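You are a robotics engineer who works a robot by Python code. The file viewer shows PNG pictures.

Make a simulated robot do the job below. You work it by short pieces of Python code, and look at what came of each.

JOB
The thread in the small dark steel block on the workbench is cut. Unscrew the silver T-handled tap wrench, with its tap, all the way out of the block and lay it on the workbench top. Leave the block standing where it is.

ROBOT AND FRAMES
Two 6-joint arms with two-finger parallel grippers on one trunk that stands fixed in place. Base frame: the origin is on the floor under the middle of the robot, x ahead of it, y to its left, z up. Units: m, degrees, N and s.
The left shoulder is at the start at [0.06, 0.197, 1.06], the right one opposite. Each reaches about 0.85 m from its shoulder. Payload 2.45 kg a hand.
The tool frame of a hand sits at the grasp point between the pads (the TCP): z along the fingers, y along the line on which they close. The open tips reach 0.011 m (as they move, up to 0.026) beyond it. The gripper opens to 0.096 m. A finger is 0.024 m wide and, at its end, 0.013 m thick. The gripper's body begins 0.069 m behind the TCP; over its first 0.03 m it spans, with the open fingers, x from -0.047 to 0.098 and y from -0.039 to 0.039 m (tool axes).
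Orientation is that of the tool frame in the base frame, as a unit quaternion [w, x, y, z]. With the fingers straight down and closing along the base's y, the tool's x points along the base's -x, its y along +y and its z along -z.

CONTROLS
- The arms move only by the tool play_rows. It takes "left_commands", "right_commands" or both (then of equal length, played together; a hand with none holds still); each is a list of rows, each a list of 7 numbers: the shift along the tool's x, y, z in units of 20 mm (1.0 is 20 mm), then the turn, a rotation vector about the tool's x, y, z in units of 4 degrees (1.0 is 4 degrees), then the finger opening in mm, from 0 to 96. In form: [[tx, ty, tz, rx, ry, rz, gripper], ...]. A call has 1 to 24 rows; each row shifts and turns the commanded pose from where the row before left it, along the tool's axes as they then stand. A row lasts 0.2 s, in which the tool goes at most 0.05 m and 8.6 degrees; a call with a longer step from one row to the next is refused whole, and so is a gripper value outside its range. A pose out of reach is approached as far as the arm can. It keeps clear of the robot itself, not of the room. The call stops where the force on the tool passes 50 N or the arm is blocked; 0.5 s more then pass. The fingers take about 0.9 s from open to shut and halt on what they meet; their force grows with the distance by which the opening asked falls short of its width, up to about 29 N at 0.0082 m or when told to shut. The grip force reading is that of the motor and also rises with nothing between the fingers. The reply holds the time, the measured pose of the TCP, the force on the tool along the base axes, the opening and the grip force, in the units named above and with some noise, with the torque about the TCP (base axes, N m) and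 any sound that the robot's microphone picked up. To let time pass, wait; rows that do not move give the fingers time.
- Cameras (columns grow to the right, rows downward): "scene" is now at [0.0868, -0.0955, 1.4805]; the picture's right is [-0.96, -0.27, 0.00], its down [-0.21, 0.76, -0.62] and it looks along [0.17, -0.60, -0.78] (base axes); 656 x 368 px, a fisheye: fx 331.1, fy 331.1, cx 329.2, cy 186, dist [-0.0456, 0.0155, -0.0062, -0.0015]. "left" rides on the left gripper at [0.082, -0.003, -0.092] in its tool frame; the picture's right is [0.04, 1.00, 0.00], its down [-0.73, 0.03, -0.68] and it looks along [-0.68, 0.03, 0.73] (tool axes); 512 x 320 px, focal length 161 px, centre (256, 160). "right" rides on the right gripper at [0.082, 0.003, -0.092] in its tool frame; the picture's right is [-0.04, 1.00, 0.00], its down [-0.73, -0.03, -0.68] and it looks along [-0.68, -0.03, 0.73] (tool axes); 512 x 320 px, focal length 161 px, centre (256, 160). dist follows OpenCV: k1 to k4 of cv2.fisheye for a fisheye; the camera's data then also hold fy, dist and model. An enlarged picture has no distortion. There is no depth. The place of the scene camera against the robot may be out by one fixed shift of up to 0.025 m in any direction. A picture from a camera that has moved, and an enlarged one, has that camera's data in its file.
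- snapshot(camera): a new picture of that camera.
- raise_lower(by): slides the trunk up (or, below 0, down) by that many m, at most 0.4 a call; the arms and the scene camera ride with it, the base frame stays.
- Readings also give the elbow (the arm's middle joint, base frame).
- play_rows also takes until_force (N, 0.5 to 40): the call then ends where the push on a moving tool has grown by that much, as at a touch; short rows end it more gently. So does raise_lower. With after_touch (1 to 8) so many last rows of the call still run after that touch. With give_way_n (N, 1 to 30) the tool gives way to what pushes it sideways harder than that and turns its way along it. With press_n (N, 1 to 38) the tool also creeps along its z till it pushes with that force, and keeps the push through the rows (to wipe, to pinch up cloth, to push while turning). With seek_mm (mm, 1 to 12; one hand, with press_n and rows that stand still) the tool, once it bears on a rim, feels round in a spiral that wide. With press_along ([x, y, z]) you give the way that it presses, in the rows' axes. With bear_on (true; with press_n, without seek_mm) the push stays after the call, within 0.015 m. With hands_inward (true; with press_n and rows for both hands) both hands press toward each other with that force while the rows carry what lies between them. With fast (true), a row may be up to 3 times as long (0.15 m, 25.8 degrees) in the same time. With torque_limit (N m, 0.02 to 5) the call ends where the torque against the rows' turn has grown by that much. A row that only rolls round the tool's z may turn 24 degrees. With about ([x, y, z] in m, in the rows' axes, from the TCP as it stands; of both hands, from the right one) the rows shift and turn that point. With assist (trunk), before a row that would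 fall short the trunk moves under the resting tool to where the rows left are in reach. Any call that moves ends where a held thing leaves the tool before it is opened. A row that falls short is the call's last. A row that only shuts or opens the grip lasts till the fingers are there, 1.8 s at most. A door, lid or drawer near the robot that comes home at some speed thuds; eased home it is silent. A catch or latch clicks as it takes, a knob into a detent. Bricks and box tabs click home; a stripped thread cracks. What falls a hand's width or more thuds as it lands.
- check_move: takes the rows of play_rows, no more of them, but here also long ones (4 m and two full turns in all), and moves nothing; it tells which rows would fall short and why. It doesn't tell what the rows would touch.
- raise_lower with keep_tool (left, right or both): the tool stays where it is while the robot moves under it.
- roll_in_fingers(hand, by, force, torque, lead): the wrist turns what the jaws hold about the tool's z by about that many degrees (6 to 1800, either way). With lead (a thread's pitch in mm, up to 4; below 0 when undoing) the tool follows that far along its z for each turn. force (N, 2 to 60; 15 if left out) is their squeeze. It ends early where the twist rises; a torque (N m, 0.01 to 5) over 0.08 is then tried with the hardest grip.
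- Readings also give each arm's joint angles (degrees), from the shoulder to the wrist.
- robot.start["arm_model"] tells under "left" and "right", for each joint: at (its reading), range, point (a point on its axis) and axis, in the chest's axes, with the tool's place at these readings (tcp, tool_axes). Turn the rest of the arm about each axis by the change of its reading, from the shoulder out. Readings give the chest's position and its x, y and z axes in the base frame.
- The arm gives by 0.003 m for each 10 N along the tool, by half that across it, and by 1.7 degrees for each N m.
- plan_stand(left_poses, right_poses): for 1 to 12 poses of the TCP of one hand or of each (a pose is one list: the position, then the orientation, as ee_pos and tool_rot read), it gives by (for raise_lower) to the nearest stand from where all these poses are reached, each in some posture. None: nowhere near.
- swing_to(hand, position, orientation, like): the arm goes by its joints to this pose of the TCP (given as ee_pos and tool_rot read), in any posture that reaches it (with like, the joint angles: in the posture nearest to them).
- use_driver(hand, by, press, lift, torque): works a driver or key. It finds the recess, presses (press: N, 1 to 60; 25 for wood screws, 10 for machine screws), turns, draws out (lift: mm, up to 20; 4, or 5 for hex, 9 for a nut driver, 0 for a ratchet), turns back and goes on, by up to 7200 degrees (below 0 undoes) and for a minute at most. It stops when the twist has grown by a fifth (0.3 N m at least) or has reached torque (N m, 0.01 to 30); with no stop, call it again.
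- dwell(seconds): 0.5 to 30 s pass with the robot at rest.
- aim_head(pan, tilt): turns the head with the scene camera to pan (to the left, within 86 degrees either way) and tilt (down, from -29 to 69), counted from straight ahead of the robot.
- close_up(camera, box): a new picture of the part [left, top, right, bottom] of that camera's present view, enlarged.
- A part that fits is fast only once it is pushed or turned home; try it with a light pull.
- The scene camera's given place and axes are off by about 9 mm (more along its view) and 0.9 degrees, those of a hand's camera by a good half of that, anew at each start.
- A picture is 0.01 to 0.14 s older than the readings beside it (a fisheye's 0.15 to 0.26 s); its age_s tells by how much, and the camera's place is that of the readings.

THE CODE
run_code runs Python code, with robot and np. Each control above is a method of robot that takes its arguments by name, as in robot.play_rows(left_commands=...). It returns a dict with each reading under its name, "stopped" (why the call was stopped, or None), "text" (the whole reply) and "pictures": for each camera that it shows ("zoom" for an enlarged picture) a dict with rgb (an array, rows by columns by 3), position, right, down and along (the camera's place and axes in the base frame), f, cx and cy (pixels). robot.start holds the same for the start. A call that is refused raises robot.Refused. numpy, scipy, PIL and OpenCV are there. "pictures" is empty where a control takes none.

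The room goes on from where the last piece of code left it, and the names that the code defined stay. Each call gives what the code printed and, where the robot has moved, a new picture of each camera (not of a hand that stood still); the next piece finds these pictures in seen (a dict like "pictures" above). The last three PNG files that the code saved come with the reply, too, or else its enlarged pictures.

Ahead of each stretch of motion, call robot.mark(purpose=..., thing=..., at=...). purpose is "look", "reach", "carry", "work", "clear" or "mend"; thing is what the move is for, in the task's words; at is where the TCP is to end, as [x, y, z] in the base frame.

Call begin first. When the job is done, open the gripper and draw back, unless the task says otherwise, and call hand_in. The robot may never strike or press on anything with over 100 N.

Request:
begin()

```text
The code runs in /workdir/runs/start0.
time: 0.0
left_ee_pos: [0.3681, -0.042, 1.1745]
left_tool_rot: [0.0, 0.001, 1.0, -0.001]
left_ft_force: [-0.3, 0.4, -0.3]
left_torque: [-0.01, 0.05, -0.06]
left_opening: 0.0959
left_grip_force: 0.1
left_joint angles: [-47.8, 25.5, 0.0, 81.6, -13.3, 88.0, 50.0]
left_elbow: [0.1769, 0.1735, 1.3743]
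right_ee_pos: [0.2812, -0.3996, 1.1901]
right_tool_rot: [0.0, 0.0, 1.0, 0.0]
right_ft_force: [0.5, -0.4, -0.4]
right_torque: [0.01, -0.01, -0.02]
right_opening: 0.0961
right_grip_force: 0.0
right_joint angles: [17.1, -14.1, 0.0, 97.5, -19.1, 90.5, -18.3]
right_elbow: [0.0131, -0.3005, 1.3759]
trunk travel left (down, up): [-0.535, 0.055]
chest position: [0.0001, 0.0001, 1.0582]
chest axes: [[1.0, -0.0004, -0.0003], [0.0004, 1.0, 0.0], [0.0003, 0.0, 1.0]]
head pan, tilt: [-74.5, 51.6]
at 0 s; pictures: scene, right, left
```

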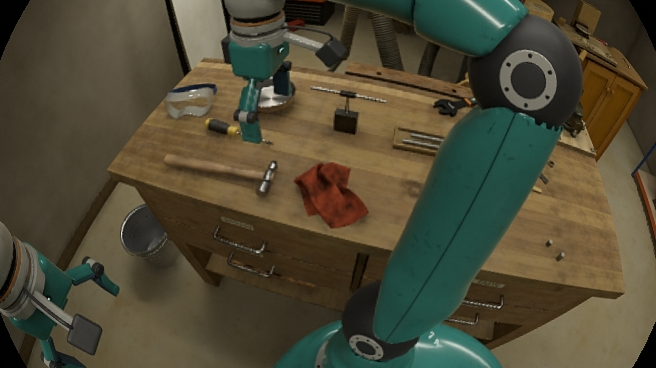

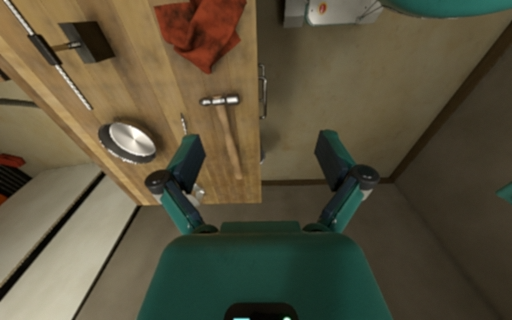

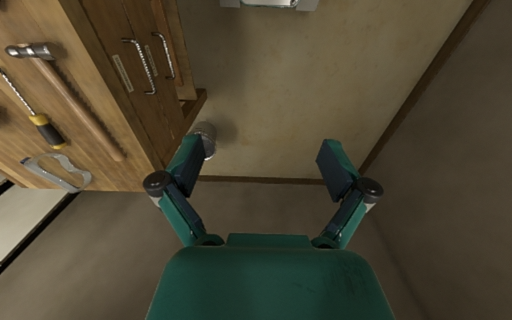

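```python
import json
s=robot.start
print(s.keys())
print(s['arm_model'])
for k,p in s['pictures'].items():
    print(k,{a:b for a,b in p.items() if a!='rgb'})
z1=robot.close_up(camera='scene',box=[295,70,405,145])
z2=robot.close_up(camera='right',box=[0,0,170,120])
print(z1['text']);print(z2['text'])
for z in (z1,z2):
    print({a:(b if a!='rgb' else b.shape) for a,b in z['pictures']['zoom'].items()})
```

```text
dict_keys(['stopped', 'text', 'time', 'left_ee_pos', 'left_tool_rot', 'left_ft_force', 'left_torque', 'left_opening', 'left_grip_force', 'left_joint angles', 'left_elbow', 'right_ee_pos', 'right_tool_rot', 'right_ft_force', 'right_torque', 'right_opening', 'right_grip_force', 'right_joint angles', 'right_elbow', 'trunk travel left (down, up)', 'chest position', 'chest axes', 'head pan, tilt', 'pictures', 'arm_model'])
{'left': {'at': [-47.85, 25.5, 0.0, 81.64, -13.27, 87.99, 49.99], 'range': [[-129.0, 129.0], [-84.0, 118.0], [0.0, 0.0], [2.0, 147.0], [-164.0, 164.0], [-115.0, 115.0], [-172.0, 172.0]], 'point': [[0.0597, 0.143, -0.147], [0.0597, 0.1972, 0.0015], [0.0886, 0.1982, 0.0977], [0.1778, 0.1729, 0.3158], [0.2433, 0.1073, 0.3473], [0.3677, -0.0413, 0.3408], [0.3677, -0.0414, 0.2708]], 'axis': [[-0.0003, 0.3429, 0.9394], [0.7415, 0.6304, -0.2299], [0.0, 0.0, 0.0], [0.7415, 0.6304, -0.2299], [-0.6413, 0.7665, 0.0336], [0.767, 0.6417, -0.0005], [-0.0006, 0.0015, 1.0]], 'slides': [False, False, False, False, False, False, False], 'tcp': [0.3678, -0.0417, 0.1192], 'tool_axes': [[-1.0, 0.0016, -0.0006], [0.0016, 1.0, -0.0015], [0.0006, -0.0015, -1.0]]}, 'right': {'at': [17.12, -14.14, 0.0, 97.46, -19.12, 90.52, -18.31], 'range': [[-129.0, 129.0], [-84.0, 118.0], [0.0, 0.0], [2.0, 147.0], [-164.0, 164.0], [-115.0, 115.0], [-172.0, 172.0]], 'point': [[0.0597, -0.1429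, -0.147], [0.0597, -0.1972, 0.0015], [0.0362, -0.2238, 0.0955], [0.0143, -0.2984, 0.3194], [0.097, -0.338, 0.3538], [0.2811, -0.399, 0.3556], [0.2811, -0.399, 0.2856]], 'axis': [[0.0003, 0.3429, -0.9394], [0.2943, 0.8978, 0.3278], [0.0, 0.0, 0.0], [0.2943, 0.8978, 0.3278], [0.9492, -0.3145, 0.0092], [0.3145, 0.9493, 0.0003], [0.0003, 0.0002, -1.0]], 'slides': [False, False, False, False, False, False, False], 'tcp': [0.2811, -0.3989, 0.134], 'tool_axes': [[-1.0, 0.0004, -0.0003], [0.0004, 1.0, 0.0002], [0.0003, 0.0002, -1.0]]}}
scene {'position': array([ 0.0868, -0.0955,  1.4805]), 'right': array([-9.639e-01, -2.661e-01,  3.000e-04]), 'down': array([-0.2088,  0.7556, -0.6209]), 'along': array([ 0.165 , -0.5985, -0.7839]), 'f': 331.1, 'cx': 329.2, 'cy': 186.0, 'fy': 331.1, 'dist': array([-0.0456,  0.0155, -0.0062, -0.0015]), 'model': 'fisheye', 'age_s': 0.21}
right {'position': array([ 0.2006, -0.3954,  1.283 ]), 'right': array([ 0.0409,  0.9992, -0.001 ]), 'down': array([ 0.7341, -0.0293,  0.6784]), 'along': array([ 0.6779, -0.0284, -0.7347]), 'f': 160.9, 'cx': 256.0, 'cy': 160.0, 'age_s': 0.121}
left {'position': array([ 0.2855, -0.0448,  1.2682]), 'right': array([-3.880e-02,  9.993e-01, -8.000e-04]), 'down': array([0.7339, 0.029 , 0.6787]), 'along': array([ 0.6782,  0.0258, -0.7345]), 'f': 160.9, 'cx': 256.0, 'cy': 160.0, 'age_s': 0.091}
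5.59 times; it has an f, cx and cy of its own
2.67 times; it has an f, cx and cy of its own
{'position': array([ 0.0868, -0.0955,  1.4805]), 'right': array([-9.639e-01, -2.661e-01,  3.000e-04]), 'down': array([-0.2088,  0.7556, -0.6209]), 'along': array([ 0.165 , -0.5985, -0.7839]), 'f': 1851.6, 'cx': 201.7, 'cy': 791.1, 'age_s': 0.21, 'rgb': (656, 656, 3)}
{'position': array([ 0.2006, -0.3954,  1.283 ]), 'right': array([ 0.0409,  0.9992, -0.001 ]), 'down': array([ 0.7341, -0.0293,  0.6784]), 'along': array([ 0.6779, -0.0284, -0.7347]), 'f': 429.2, 'cx': 682.7, 'cy': 426.7, 'age_s': 0.121, 'rgb': (320, 512, 3)}
at 0 s; pictures: 002_zoom.png, 003_zoom.png
```

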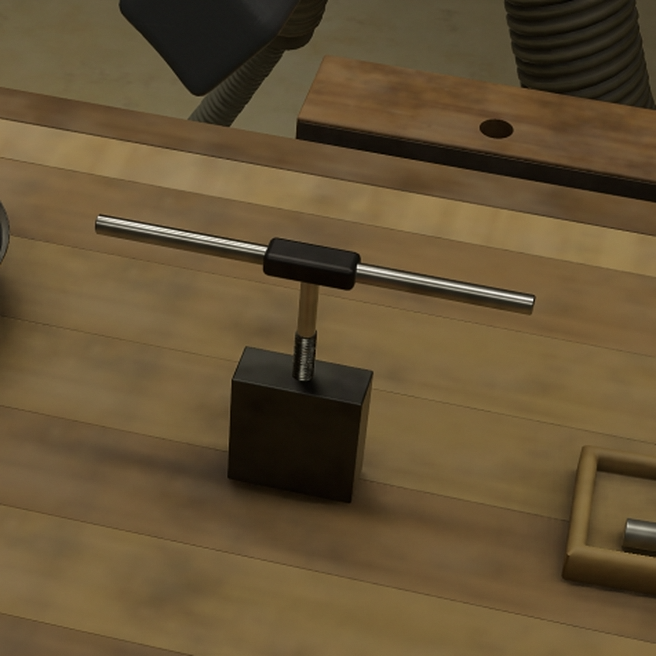

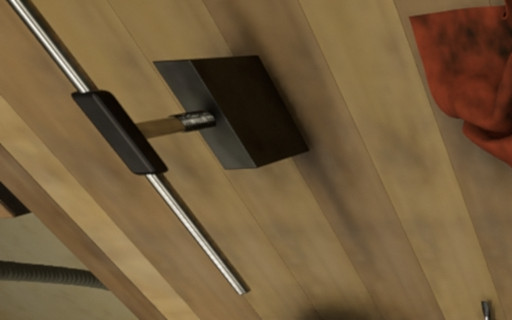

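```python
import cv2
from scipy.spatial.transform import Rotation as Rot
from PIL import Image
def ray(p,u,v):
    if p.get('model')=='fisheye':
        K=np.array([[p['f'],0,p['cx']],[0,p['fy'],p['cy']],[0,0,1.]])
        x,y=cv2.fisheye.undistortPoints(np.array([[[u,v]]],float),K,np.array(p['dist']))[0,0]
    else:
        x,y=(u-p['cx'])/p['f'],(v-p['cy'])/p['f']
    d=np.array(p['right'])*x+np.array(p['down'])*y+np.array(p['along'])
    return np.array(p['position']),d/np.linalg.norm(d)
def tri(*rs):
    A=np.zeros((3,3));b=np.zeros(3)
    for o,d in rs:
        M=np.eye(3)-np.outer(d,d);A+=M;b+=M@o
    x=np.linalg.solve(A,b)
    return x,[float(np.linalg.norm(np.cross(x-o,d))) for o,d in rs]
def onz(r,z):
    o,d=r;return o+d*(z-o[2])/d[2]
def proj(p,X):
    v=np.array(X)-p['position'];c=np.array([v@p['right'],v@p['down'],v@p['along']])
    if p.get('model')=='fisheye':
        K=np.array([[p['f'],0,p['cx']],[0,p['fy'],p['cy']],[0,0,1.]])
        return cv2.fisheye.distortPoints(np.array([[c[:2]/c[2]]]),K,np.array(p['dist']))[0,0]
    return np.array([p['cx']+p['f']*c[0]/c[2],p['cy']+p['f']*c[1]/c[2]])
np.set_printoptions(precision=4,suppress=True)
A=z1['pictures']['zoom'];B=z2['pictures']['zoom']
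pts={'bar+x':((97,224),(243,292)),'hole':((304,379),(212,119)),'top near +x':((232,378),(256,168)),'top near -x':((363,403),(190,60)),'top far +x':((247,347),(225,168)),'top far -x':((373,371),(153,61)),'bot near +x':((228,478),(309,151)),'bot near -x':((351,502),(259,56)),'bar in +x':((267,254),(151,174)),'bar in -x':((357,271),(83,91))}
for k,(a,b) in pts.items():
    print(k,*tri(ray(A,*a),ray(B,*b)))
S0=s['pictures']['scene'];R0=s['pictures']['right']
Image.fromarray(S0['rgb']).resize((1312,736),Image.LANCZOS).save('s0.png')
z3=robot.close_up(camera='right',box=[20,15,120,80])
Image.fromarray(z3['pictures']['zoom']['rgb']).resize((1024,640),Image.LANCZOS).save('z3.png')
z4=robot.close_up(camera='scene',box=[230,50,470,250])
Image.fromarray(z4['pictures']['zoom']['rgb']).save('z4.png')
```

```text
bar+x [ 0.2369 -0.5068  1.1815] [0.006865016873552201, 0.006865016873552285]
hole [ 0.2127 -0.6512  1.0116] [0.01434078783409508, 0.014340787834095023]
top near +x [ 0.2317 -0.6179  1.0373] [0.012274544283281631, 0.012274544283281643]
top near -x [ 0.1897 -0.6582  0.997 ] [0.01494198154935093, 0.014941981549350856]
top far +x [ 0.2305 -0.633   1.0392] [0.012978587674722332, 0.01297858767472237]
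top far -x [ 0.19   -0.6824  0.993 ] [0.014814827341567331, 0.014814827341567251]
bot near +x [ 0.235  -0.6304  0.9776] [0.011318267504613937, 0.011318267504613906]
bot near -x [ 0.1901 -0.6546  0.9498] [0.01370600249132637, 0.013706002491326218]
bar in +x [ 0.2249 -0.6337  1.0778] [0.014480292719774034, 0.01448029271977394]
bar in -x [ 0.2003 -0.6919  1.0305] [0.014880117744765182, 0.014880117744765222]
at 0 s; pictures: s0.png, z3.png, z4.png
```

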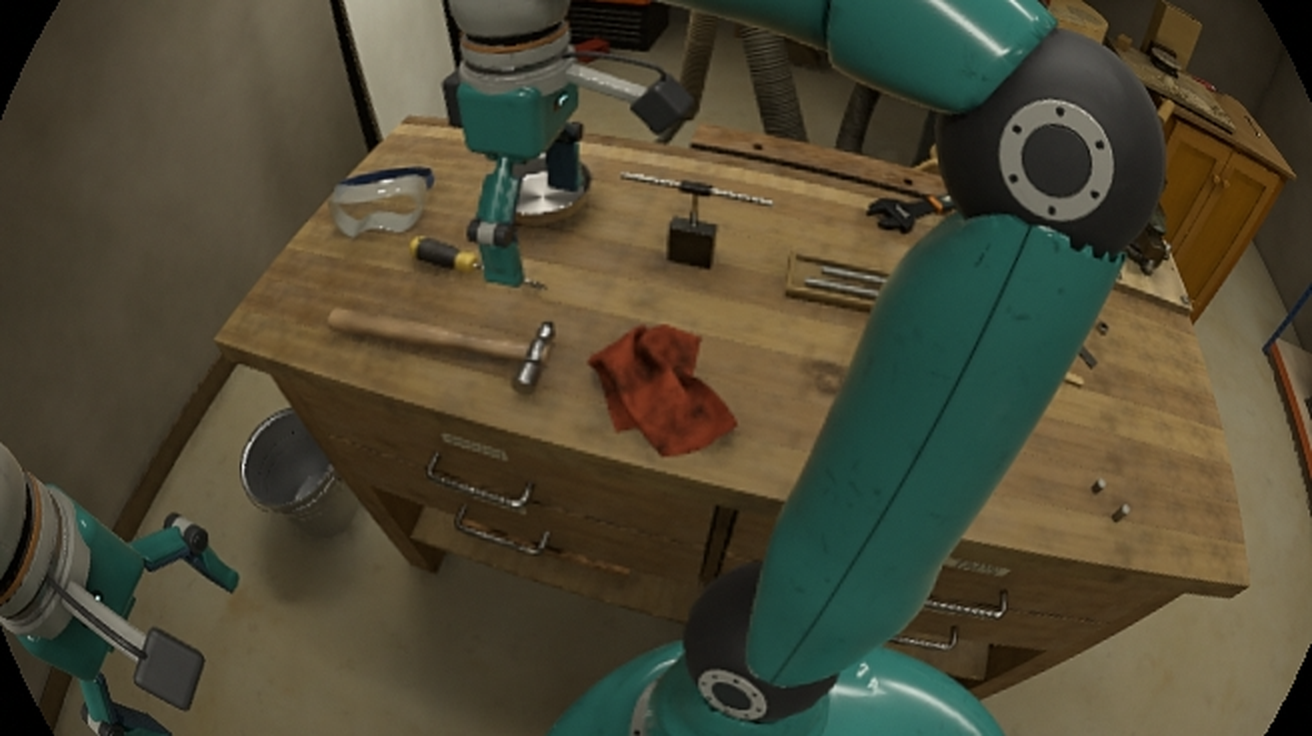

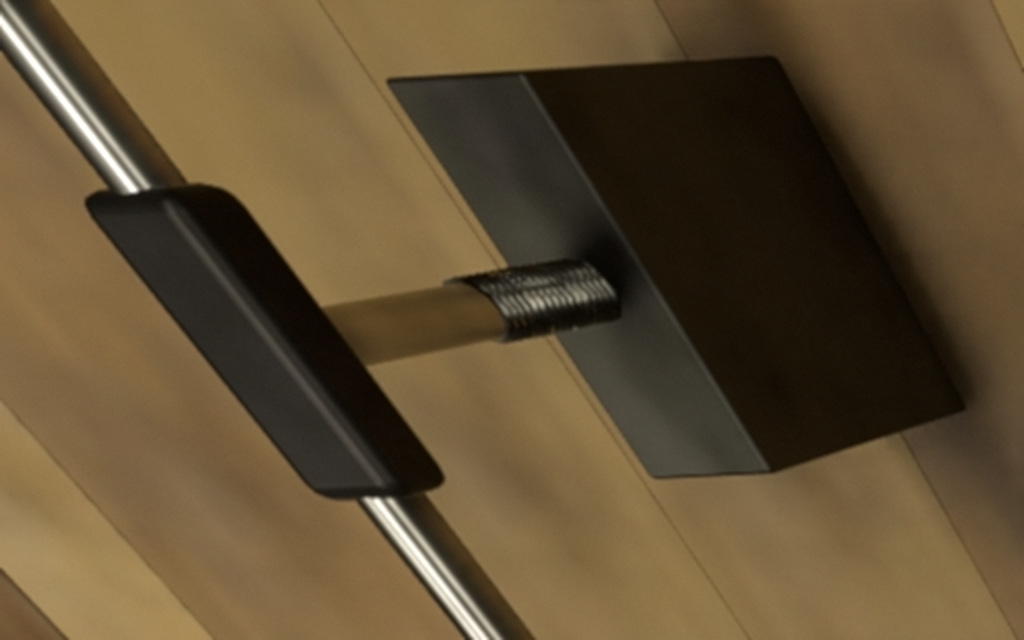

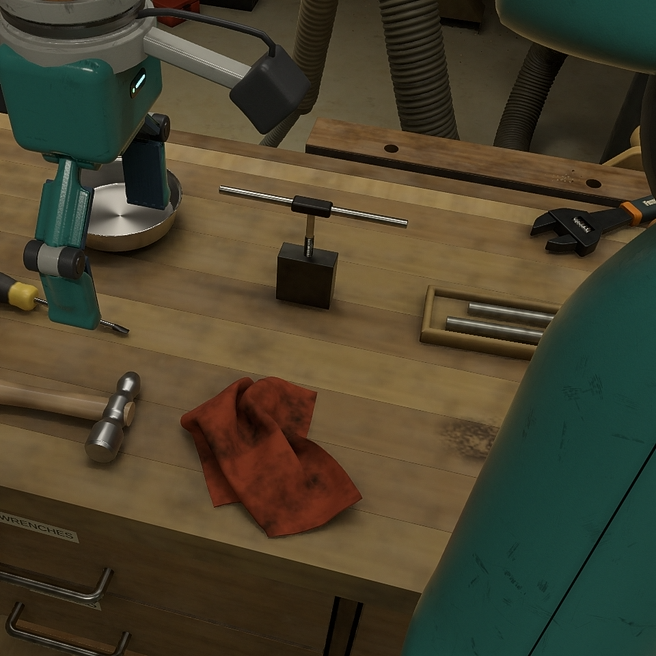

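```python
def cu(cam,box,name=None,sc=1):
    p=robot.close_up(camera=cam,box=box)['pictures']['zoom']
    if sc!=1:
        p=dict(p);im=Image.fromarray(p['rgb']);im=im.resize((im.width*sc,im.height*sc),Image.BICUBIC);p['rgb']=np.array(im)
        p['f']*=sc;p['cx']*=sc;p['cy']*=sc
    if name: Image.fromarray(p['rgb']).save(name)
    return p
L1=cu('left',[0,20,256,200],'l1.png',2)
R1=cu('right',[100,70,300,215],'r1.png',2)
S1=cu('scene',[100,70,300,280],'s1.png',2)
for p in (L1,R1,S1): print(p['f'],p['cx'],p['cy'],p['rgb'].shape)
```

```text
572.2 910.2 497.8 (640, 1024, 3)
710.4 759.2 397.2 (640, 1024, 3)
1590.0 1449.4 732.0 (1312, 1312, 3)
at 0 s; pictures: l1.png, r1.png, s1.png
```

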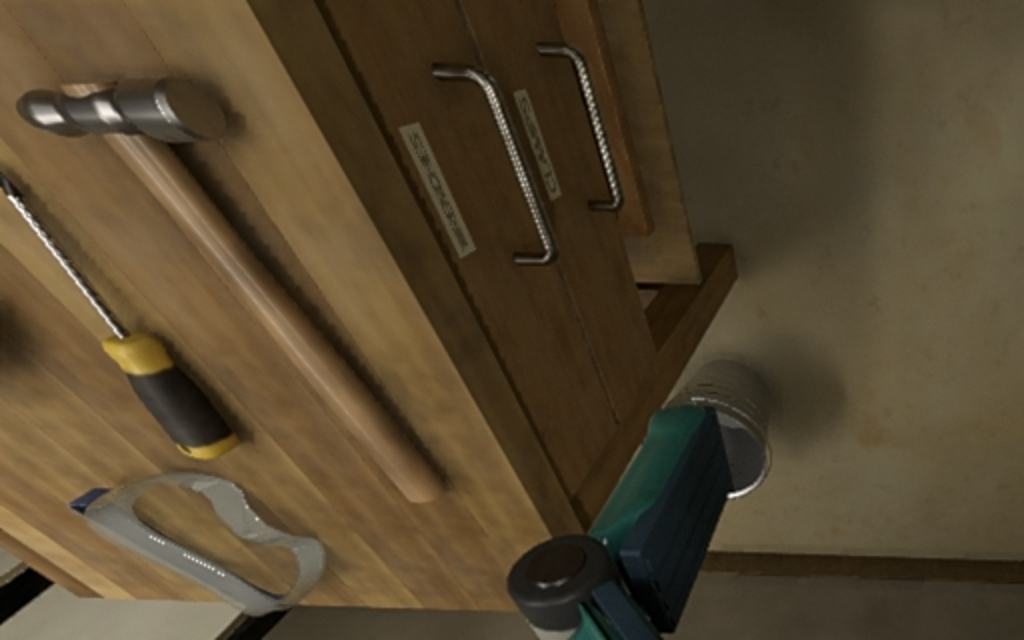

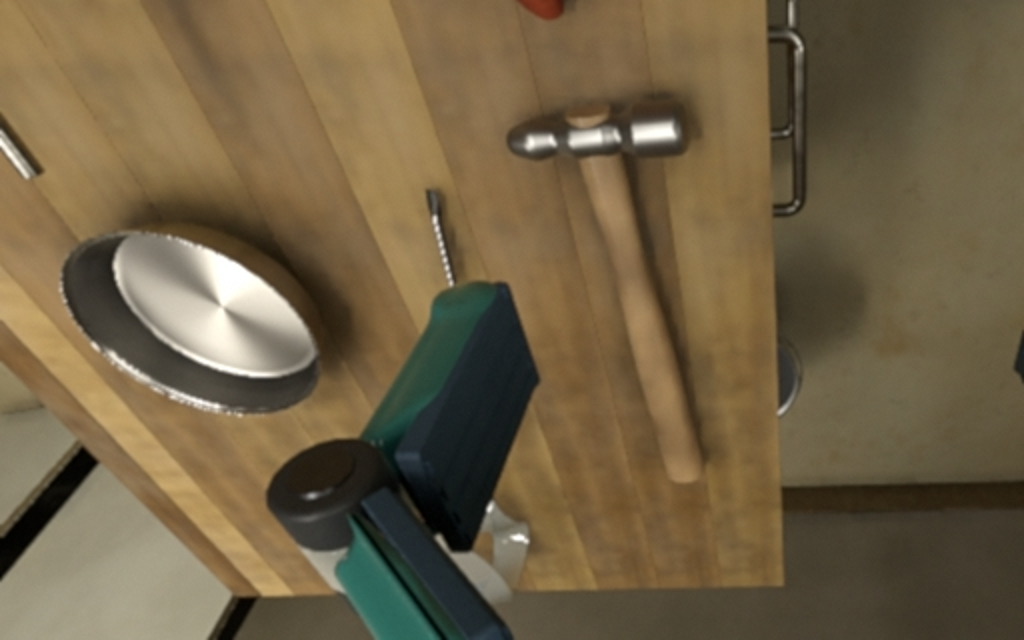

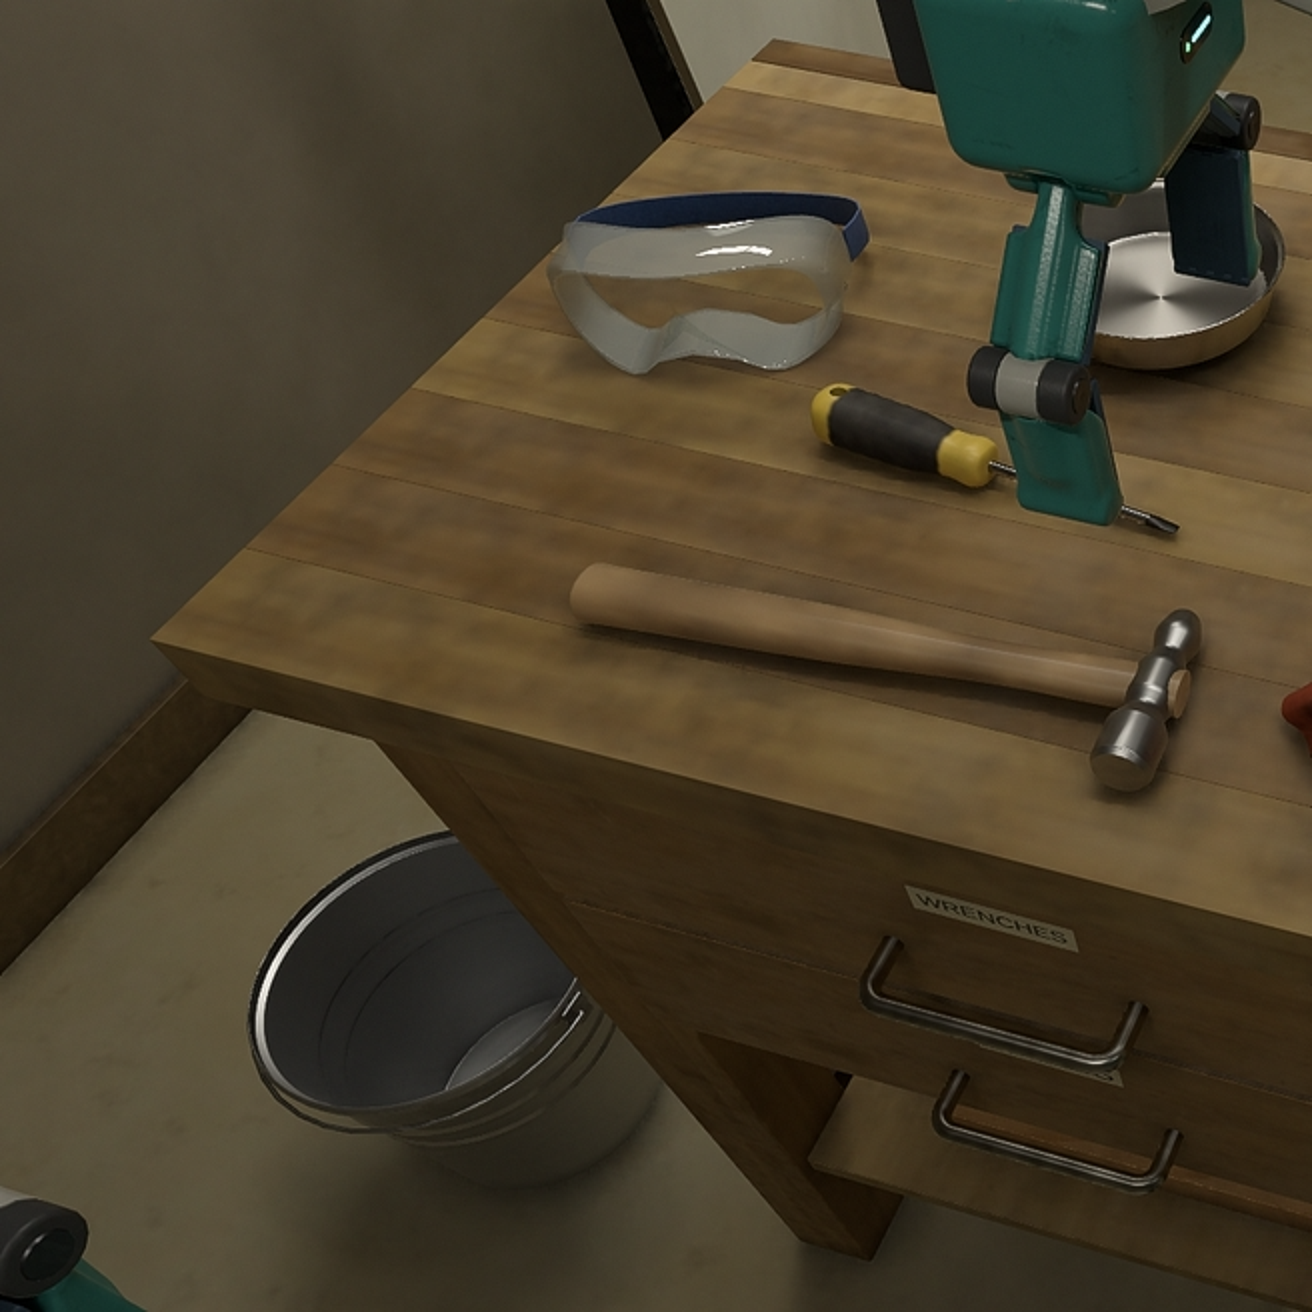

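```python
from scipy.optimize import least_squares
Z3=dict(z3['pictures']['zoom']);Z3['f']*=2;Z3['cx']*=2;Z3['cy']*=2
obs={
'corner_near':[('S',S1,151,639),('R',R1,783,586)],
'corner_far':[('S',S1,773,39),('R',R1,237,597),('L',L1,79,596)],
'sd_tip':[('S',S1,1179,529),('R',R1,431,190)],
'sd_neck':[('S',S1,992,465),('L',L1,124,338)],
'ball':[('S',S1,1178,633),('R',R1,533,140),('L',L1,48,112)],
'hammer_end':[('S',S1,577,593),('R',R1,686,477),('L',L1,427,493)],
'dish':[('S',S1,1161,297),('R',R1,222,312)],
'lab1':[('S',S1,905,885),('L',L1,459,258)],
'lab2':[('S',S1,1073,930),('L',L1,399,127)],
'lab3':[('S',S1,1078,953),('L',L1,419,122)],
'h1a':[('S',S1,895,940),('L',L1,514,259)],
'h1b':[('S',S1,1139,1006),('L',L1,434,70)],
'h2a':[('S',S1,961,1073),('L',L1,590,206)],
'h2b':[('S',S1,1175,1132),('L',L1,538,48)],
'h1ca':[('S',S1,872,993),('L',L1,549,256),('R',R1,797,207)],
'h1cb':[('S',S1,1106,1063),('L',L1,481,77),('R',R1,795,38)],
'tn+':[('S',A,232,378),('R',Z3,771,471)],
'tn-':[('S',A,363,403),('R',Z3,522,74)],
'tf+':[('S',A,247,347),('R',Z3,655,478)],
'tf-':[('S',A,373,371),('R',Z3,387,79)],
'bn+':[('S',A,228,478),('R',Z3,965,407)],
'bn-':[('S',A,351,502),('R',Z3,776,56)],
'bar+':[('S',A,97,224),('R',B,243,292)],
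}
names=list(obs)
def corr(p,c):
    q=dict(p);R=Rot.from_rotvec(c[3:]).as_matrix()
    q['position']=p['position']+c[:3]
    for k in('right','down','along'):q[k]=R@p[k]
    return q
X0=np.array([tri(*[ray(p,u,v) for _,p,u,v in obs[n]])[0] for n in names])
def res(x):
    C={'S':x[:6],'R':x[6:12],'L':x[12:18]};X=dict(zip(names,x[18:].reshape(-1,3)))
    r=[]
    for n in names:
        for c,p,u,v in obs[n]:
            w=3 if n in('ball','hammer_end','h1ca','h1cb') else 1.5
            r+=list((proj(corr(p,C[c]),X[n])-[u,v])/w)
    r+=list(C['S'][:3]/0.013)+list(C['S'][3:]/np.radians(.6))
    for c in 'RL': r+=list(C[c][:3]/0.003)+list(C[c][3:]/np.radians(.35))
    zb=X['corner_near'][2]
    for n in('corner_far','bn+','bn-'): r.append((X[n][2]-zb)/0.0005)
    r.append((X['dish'][2]-zb-0.003)/0.003)
    for n in('tn-','tf+','tf-'): r.append((X[n][2]-X['tn+'][2])/0.0005)
    r+=list((X['tn+']-X['bn+'])[:2]/0.0005)+list((X['tn-']-X['bn-'])[:2]/0.0005)
    return np.array(r)
sol=least_squares(res,np.r_[np.zeros(18),X0.ravel()])
print(sol.cost,sol.x[:18].reshape(3,6))
XX=dict(zip(names,sol.x[18:].reshape(-1,3)))
for n in names: print(n,XX[n])
CS=sol.x[:6]
print(np.round(sol.fun,1))
```

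```text
17.606476747536398 [[ 0.0173  0.018  -0.0047  0.0155  0.0136  0.0066]
 [-0.0005 -0.0005  0.0008  0.0028 -0.0047  0.0004]
 [-0.0004 -0.0004 -0.0006 -0.0068 -0.0059 -0.0015]]
corner_near [ 0.8535 -0.3965  0.8747]
corner_far [ 0.8497 -0.9782  0.8747]
sd_tip [ 0.3928 -0.6016  0.8834]
sd_neck [ 0.5072 -0.6189  0.883 ]
ball [ 0.3644 -0.5313  0.8874]
hammer_end [ 0.6581 -0.474   0.8881]
dish [ 0.4774 -0.7814  0.8793]
lab1 [ 0.474  -0.4095  0.7963]
lab2 [ 0.3848 -0.411   0.7914]
lab3 [ 0.3848 -0.4088  0.7723]
h1a [ 0.499  -0.4092  0.7304]
h1b [ 0.3578 -0.4077  0.7325]
h2a [ 0.5012 -0.4077  0.568 ]
h2b [ 0.3585 -0.4056  0.5753]
h1ca [ 0.4941 -0.3754  0.7329]
h1cb [ 0.3616 -0.3747  0.7306]
tn+ [ 0.2613 -0.7013  0.9338]
tn- [ 0.2029 -0.7012  0.9339]
tf+ [ 0.2614 -0.7244  0.9338]
tf- [ 0.2026 -0.7243  0.9338]
bn+ [ 0.2614 -0.7013  0.8747]
bn- [ 0.2028 -0.7012  0.8747]
bar+ [ 0.3299 -0.7245  0.9846]
[ 0.1  0.1  0.1  0.5  0.4  0.4  0.2  0.6 -0.2  0.7 -0.4 -0.2 -0.  -0.5
 -0.7 -0.7  0.2 -1.4  0.1  0.3 -0.2  0.5 -0.1 -0.2  1.  -0.6  0.8 -0.2
  0.9  1.3 -1.5 -0.4 -0.5 -1.7 -0.1 -0.2  0.2 -0.3  0.2  0.3 -0.3  0.5
  0.1  0.2 -0.2  0.4 -0.2 -0.3  0.3 -0.6 -0.  -0.   0.  -0.   0.1  0.1
 -0.2  0.2  0.1  0.3 -0.3  0.3 -0.3  0.3 -0.4 -0.3 -0.3  0.   0.5 -0.3
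  0.3  0.3  0.4  0.1  0.6  0.5 -0.1  0.4 -1.1  0.5 -0.2 -0.2 -0.6 -0.4
  0.  -0.3  0.3 -0.2  0.1  0.   1.2 -0.3  0.3  0.2  0.4  0.2 -0.   0.2
  0.1  0.   0.   0.2  1.3  1.4 -0.4  1.5  1.3  0.6 -0.2 -0.2  0.3  0.5
 -0.8  0.1 -0.1 -0.1 -0.2 -1.1 -1.  -0.2 -0.1  0.   0.   0.5  0.  -0.1
 -0.  -0.1  0.   0.1 -0. ]
at 0 s; pictures: none, as the robot has not moved
```

```python
Ac=corr(A,CS)
ax=np.array([0.232,-0.7128])
def onaxis(r):
    o,d=r;t=((ax-o[:2])@d[:2])/(d[:2]@d[:2]);return o+t*d
for n,uv in {'hole':(304,376),'thread top':(306,337),'hub ctr':(312,263),'hub top ctr':(314,251)}.items(): print(n,onaxis(ray(Ac,*uv)))
zb=onaxis(ray(Ac,312,263))[2]
for uv in[(97,224),(535,305),(267,254),(357,271)]: print(onz(ray(Ac,*uv),zb))
S0c=corr(S0,CS)
for n,uv in {'rag1':(294,180),'rag2':(349,167),'rag3':(368,212),'rag4':(332,228),'rag5':(325,162),'tray':(393,147),'tray2':(396,128),'dishR':(296,95),'edge':(390,248),'spanner':(433,105),'board':(346,75)}.items(): print(n,onz(ray(S0c,*uv),0.878))
def quat(R):
    q=Rot.from_matrix(R).as_quat();return [q[3],q[0],q[1],q[2]]
def mat(q): return Rot.from_quat([q[1],q[2],q[3],q[0]]).as_matrix()
def frame(z,y):
    z=np.array(z,float);z/=np.linalg.norm(z);y=np.array(y,float);y-=z*(y@z);y/=np.linalg.norm(y);return np.c_[np.cross(y,z),y,z]
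Rd=frame([0,0,-1],[0,1,0])
print(robot.plan_stand(right_poses=[[0.232,-0.713,0.995]+quat(Rd)])['text'])
for yaw in (-90,-105,-120,-150,-180):
  for pit in (10,25,40):
    z=[np.cos(np.radians(yaw))*np.cos(np.radians(pit)),np.sin(np.radians(yaw))*np.cos(np.radians(pit)),-np.sin(np.radians(pit))]
    y=np.cross(z,[0,0,1])
    R=frame(z,y)
    print(yaw,pit,R[:,0],robot.plan_stand(left_poses=[[0.232,-0.713,0.91]+quat(R)])['text'])
```

```text
hole [ 0.2316 -0.7129  0.9331]
thread top [ 0.2319 -0.7128  0.9548]
hub ctr [ 0.2315 -0.7129  0.9935]
hub top ctr [ 0.231  -0.713   0.9995]
[ 0.3259 -0.7128  0.9935]
[ 0.137  -0.712   0.9935]
[ 0.2511 -0.7134  0.9935]
[ 0.2122 -0.713   0.9935]
rag1 [ 0.3058 -0.5114  0.878 ]
rag2 [ 0.1932 -0.5853  0.878 ]
rag3 [ 0.1233 -0.4728  0.878 ]
rag4 [ 0.1874 -0.4132  0.878 ]
rag5 [ 0.2525 -0.5845  0.878 ]
tray [ 0.1006 -0.6834  0.878 ]
tray2 [ 0.1029 -0.7583  0.878 ]
dishR [ 0.4117 -0.8189  0.878 ]
edge [ 0.0608 -0.3992  0.878 ]
spanner [ 0.0051 -0.9021  0.878 ]
board [ 0.2941 -0.9681  0.878 ]
by: 0.0
-90 10 [ 0.     -0.1736  0.9848] by: None
-90 25 [ 0.     -0.4226  0.9063] by: None
-90 40 [ 0.     -0.6428  0.766 ] by: None
-105 10 [-0.0449 -0.1677  0.9848] by: None
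-105 25 [-0.1094 -0.4082  0.9063] by: None
-105 40 [-0.1664 -0.6209  0.766 ] by: None
-120 10 [-0.0868 -0.1504  0.9848] by: None
-120 25 [-0.2113 -0.366   0.9063] by: None
-120 40 [-0.3214 -0.5567  0.766 ] by: None
-150 10 [-0.1504 -0.0868  0.9848] by: None
-150 25 [-0.366  -0.2113  0.9063] by: None
-150 40 [-0.5567 -0.3214  0.766 ] by: None
-180 10 [-0.1736 -0.      0.9848] by: None
-180 25 [-0.4226 -0.      0.9063] by: None
-180 40 [-0.6428 -0.      0.766 ] by: None
at 0 s; pictures: scene
```

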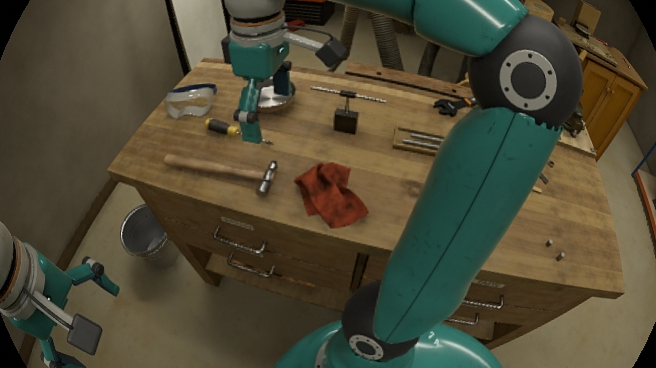

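```python
M=s['arm_model']['right']
def fk(q):
    R=np.eye(3);t=np.zeros(3)
    for a0,a,p,u in zip(M['at'],q,M['point'],M['axis']):
        u=np.array(u);p=np.array(p)
        if np.linalg.norm(u)<.5: continue
        Ri=Rot.from_rotvec(u/np.linalg.norm(u)*np.radians(a-a0)).as_matrix()
        t=t+R@(p-Ri@p);R=R@Ri
    return R@np.array(M['tcp'])+t+np.array(s['chest position']),R@np.array(M['tool_axes']).T
def ik(p,R,q0):
    def f(q):
        pp,RR=fk(q);return np.r_[(pp-p)*10,Rot.from_matrix(RR@R.T).as_rotvec(),q[2]]
    return least_squares(f,q0).x
print(ik([0.232,-0.713,1.005],Rd,np.array(M['at'])))
def Rz(a): return Rot.from_euler('z',a,degrees=True).as_matrix()
def rows_from(p,R,poses):
    out=[]
    for pp,RR,g in poses:
        out.append([float(v) for v in np.r_[R.T@(np.array(pp)-p)/0.02,np.degrees(Rot.from_matrix(R.T@RR).as_rotvec())/4,g]])
        p,R=np.array(pp),RR
    return out
p0=np.array(s['right_ee_pos']);Rs=mat(s['right_tool_rot'])
pre=np.array([0.232,-0.713,1.05])
N=23
path=[]
for i in range(1,N+1):
    t=i/N; e=0.5*t+0.5*(3*t*t-2*t**3)
    p=p0+(pre-p0)*np.array([e,e,e**1.3])
    path.append((p,Rz(-180*t)@Rd,96+(40-96)*min(1,max(0,(i-12)/8))))
rows=rows_from(p0,Rs,path)
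print(robot.check_move(right_commands=rows)['text'])
```

```text
[ 68.0411  25.7623  -0.      61.8105  -7.6896  73.8677 -67.1082]
every row is in reach
at 0 s; pictures: scene
```

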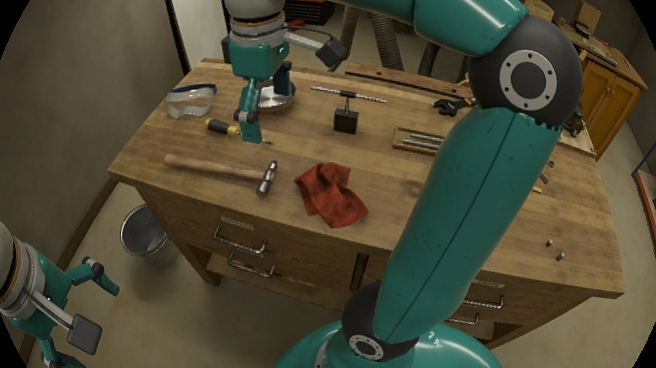

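```python
def show(r):
    R=mat(r['right_tool_rot'])
    print('t',r['time'],'stop',r['stopped'],'p',r['right_ee_pos'],'yaw %.1f'%np.degrees(np.arctan2(R[1,0],R[0,0])),'z',R[:,2],'F',r['right_ft_force'],'T',r['right_torque'],'open',r['right_opening'],'gf',r['right_grip_force'],'q7',r['right_joint angles'][6])
robot.mark(purpose='reach',thing='tap wrench',at=[0.232,-0.713,1.005])
r=robot.play_rows(right_commands=rows[:16])
show(r);print(r['text'])
P1=r['pictures'].get('right')
```

```text
t 3.8 stop None p [0.2441, -0.6296, 1.0966] yaw 54.4 z [ 0.0017  0.0054 -1.    ] F [0.5, -0.4, 0.7] T [-0.01, -0.02, -0.02] open 0.0681 gf 0.0 q7 65.7
time: 3.8
left_ee_pos: [0.3684, -0.0418, 1.1744]
left_tool_rot: [0.0, 0.001, 1.0, -0.001]
left_ft_force: [0.1, -0.5, -0.9]
left_torque: [-0.02, 0.01, -0.01]
left_opening: 0.0959
left_grip_force: 0.0
left_joint angles: [-47.8, 25.5, 0.0, 81.6, -13.3, 88.0, 49.9]
left_elbow: [0.1776, 0.1729, 1.3749]
right_ee_pos: [0.2441, -0.6296, 1.0966]
right_tool_rot: [-0.002, 0.889, 0.457, 0.002]
right_ft_force: [0.5, -0.4, 0.7]
right_torque: [-0.01, -0.02, -0.02]
right_opening: 0.0681
right_grip_force: 0.0
right_joint angles: [60.0, 9.3, 0.0, 73.9, -9.8, 79.6, 65.7]
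right_elbow: [0.1054, -0.3828, 1.3372]
right joints allow a turn about the tool's z of: [100.0, -230.0]
trunk travel left (down, up): [-0.535, 0.055]
chest position: [0.0001, 0.0003, 1.0582]
chest axes: [[1.0, -0.0003, -0.0003], [0.0003, 1.0, -0.0002], [0.0003, 0.0002, 1.0]]
head pan, tilt: [-74.5, 51.6]
at 4 s; pictures: scene, right
```

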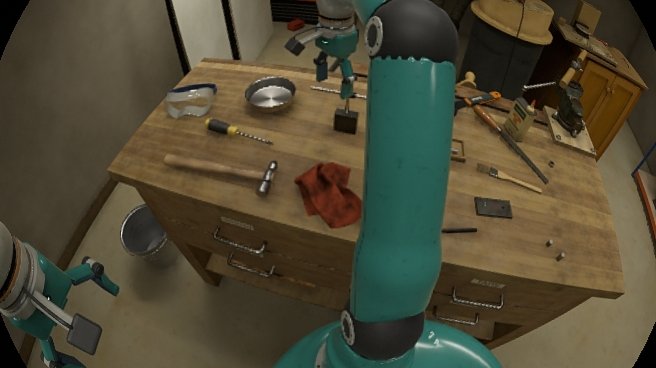

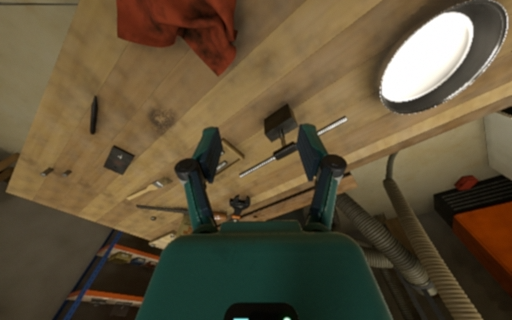

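```python
r1=r
H1=cu('right',[228,95,358,185],'h1.png',2)
for n in('tn+','tn-','tf+','tf-','bn+','bn-'): print(n,proj(H1,XX[n]))
print(proj(H1,[0.3259,-0.7128,0.9935]),proj(H1,[0.137,-0.712,0.9935]))
```

```text
tn+ [482.588  138.0127]
tn- [286.9915 264.5568]
tf+ [529.191  205.3858]
tf- [336.6576 322.4583]
bn+ [451.6732  39.2076]
bn- [282.789 156.757]
[869.0234 135.5067] [107.179  559.1347]
at 4 s; pictures: h1.png
```

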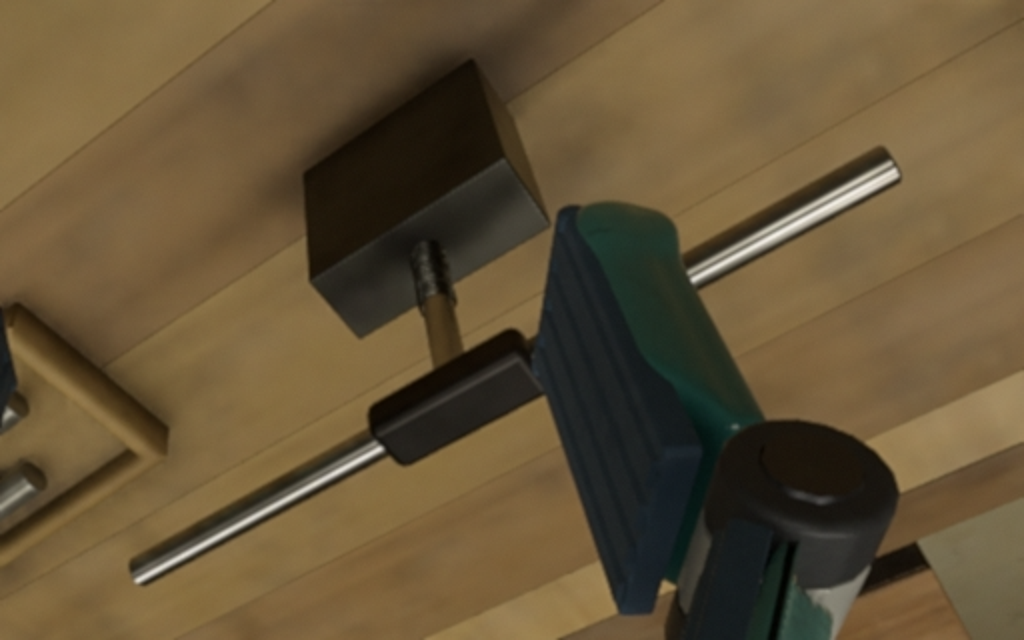

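```python
for p in (R1,Z3,B): p['Rt']=Rs
H1['Rt']=mat(r1['right_tool_rot'])
def corr(p,c):
    q=dict(p);T=p.get('Rt',np.eye(3));R=Rot.from_rotvec(T@c[3:]).as_matrix()
    q['position']=p['position']+T@c[:3]
    for k in('right','down','along'):q[k]=R@p[k]
    return q
for n,uv in {'tn+':(505,158),'tn-':(310,280),'tf+':(549,225),'tf-':(360,338),'bn+':(472,58),'bn-':(304,173),'bar+':(891,164)}.items(): obs[n].append(('R',H1,*uv))
obs['bar-']=[('S',A,535,305),('R',H1,134,573)]
def ba():
    global names,XX,CS,CR,sol
    names=list(obs)
    X0=np.array([XX[n] if n in XX else tri(*[ray(corr(p,CS if c=='S' else np.zeros(6)),u,v) for c,p,u,v in obs[n]])[0] for n in names])
    sol=least_squares(res,np.r_[CS,np.zeros(12),X0.ravel()])
    XX=dict(zip(names,sol.x[18:].reshape(-1,3)));CS=sol.x[:6];CR=sol.x[6:12]
    print(sol.cost,sol.x[:18].reshape(3,6))
    for n in names[16:]: print(n,XX[n])
    print('block',np.mean([XX[n] for n in('tn+','tn-','tf+','tf-')],0),'bar',(XX['bar+']+XX['bar-'])/2)
ba()
```

```text
20.54917638494782 [[ 0.0158  0.0186 -0.0029  0.0131  0.0153  0.0058]
 [ 0.0015 -0.0029 -0.0008  0.0015 -0.0027  0.0003]
 [-0.001  -0.0005 -0.0006 -0.0079 -0.0052 -0.0022]]
tn+ [ 0.2601 -0.709   0.9308]
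tn- [ 0.201  -0.7089  0.9308]
tf+ [ 0.2601 -0.7324  0.9308]
tf- [ 0.2008 -0.7327  0.9306]
bn+ [ 0.2601 -0.7091  0.8712]
bn- [ 0.2009 -0.709   0.8712]
bar+ [ 0.3258 -0.7216  0.9906]
bar- [ 0.1344 -0.7196  0.9918]
block [ 0.2305 -0.7207  0.9308] bar [ 0.2301 -0.7206  0.9912]
at 4 s; pictures: none, as the robot has not moved
```

```python
def Ry(yaw): return Rz(yaw-180)@Rd     # yaw = direction of tool x in base
pc,Rc,_=path[15]
y0=180-180*16/23
tgt=np.array([0.2303,-0.7207,1.038])
pp=[]
for i in range(1,9):
    t=i/8;e=1-(1-t)**1.5
    pp.append((pc+(tgt-pc)*np.array([e,e,t]),Ry(y0*(1-t)),68+(38-68)*t))
r=robot.play_rows(right_commands=rows_from(pc,Rc,pp));show(r)
pc,Rc,_=pp[-1]
r2=robot.snapshot(camera='right');print(r2.keys())
H2=cu('right',[176,20,336,200],'h2.png',2)
H2['Rt']=mat(r['right_tool_rot'])
S2=cu('scene',[295,50,405,145],'s2.png')
```

```text
t 5.8 stop None p [0.2286, -0.7208, 1.0394] yaw -0.3 z [-0.002  0.    -1.   ] F [0.0, 0.4, 0.4] T [-0.03, 0.04, -0.03] open 0.038 gf 0.1 q7 112.2
dict_keys(['stopped', 'text', 'taken', 'pictures'])
at 6 s; pictures: scene, right, h2.png, s2.png
```

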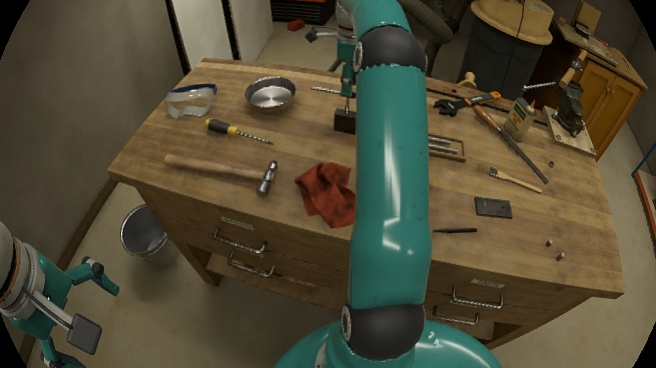

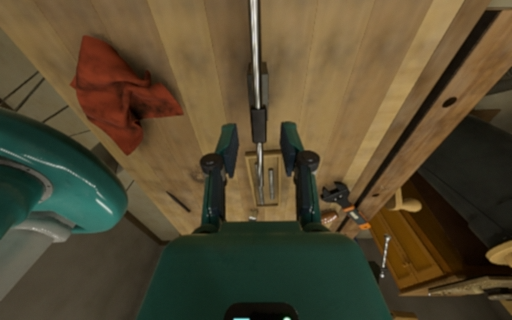

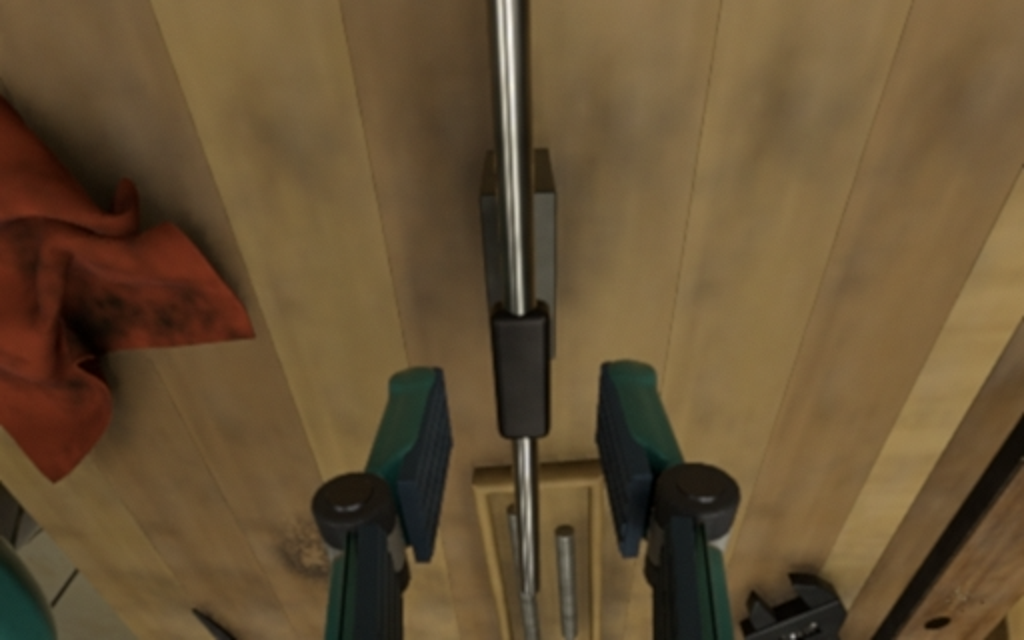

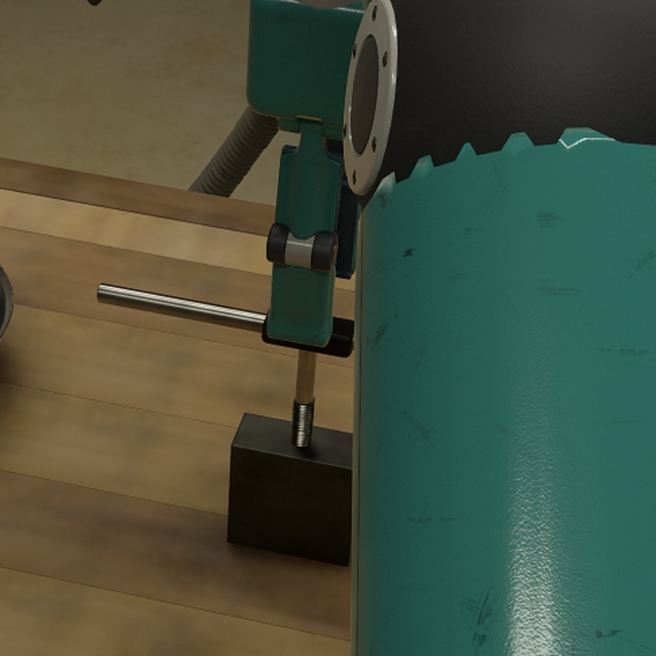

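```python
r2=r
H3=cu('right',[210,95,310,185],'h3.png',3);H3['Rt']=H2['Rt']
S3=cu('scene',[325,75,370,120],'s3.png',2)
H4=cu('right',[215,55,305,115],'h4.png',2);H4['Rt']=H2['Rt']
for p in (H2,H3,S3,H4): print(p['f'],p['cx'],p['cy'],p['position'],p['along'])
print(r['pictures']['right']['position'] if 'right' in r['pictures'] else None)
```

```text
572.2 512.0 497.8 [ 0.311  -0.723   1.1321] [-0.6794  0.0317 -0.7331]
1716.8999999999999 725.4000000000001 693.3 [ 0.311  -0.723   1.1321] [-0.6794  0.0317 -0.7331]
4894.4 371.4 2013.6 [ 0.0869 -0.0956  1.4805] [ 0.165  -0.5984 -0.784 ]
1716.8 469.4 1120.0 [ 0.311  -0.723   1.1321] [-0.6794  0.0317 -0.7331]
None
at 6 s; pictures: h3.png, s3.png, h4.png
```

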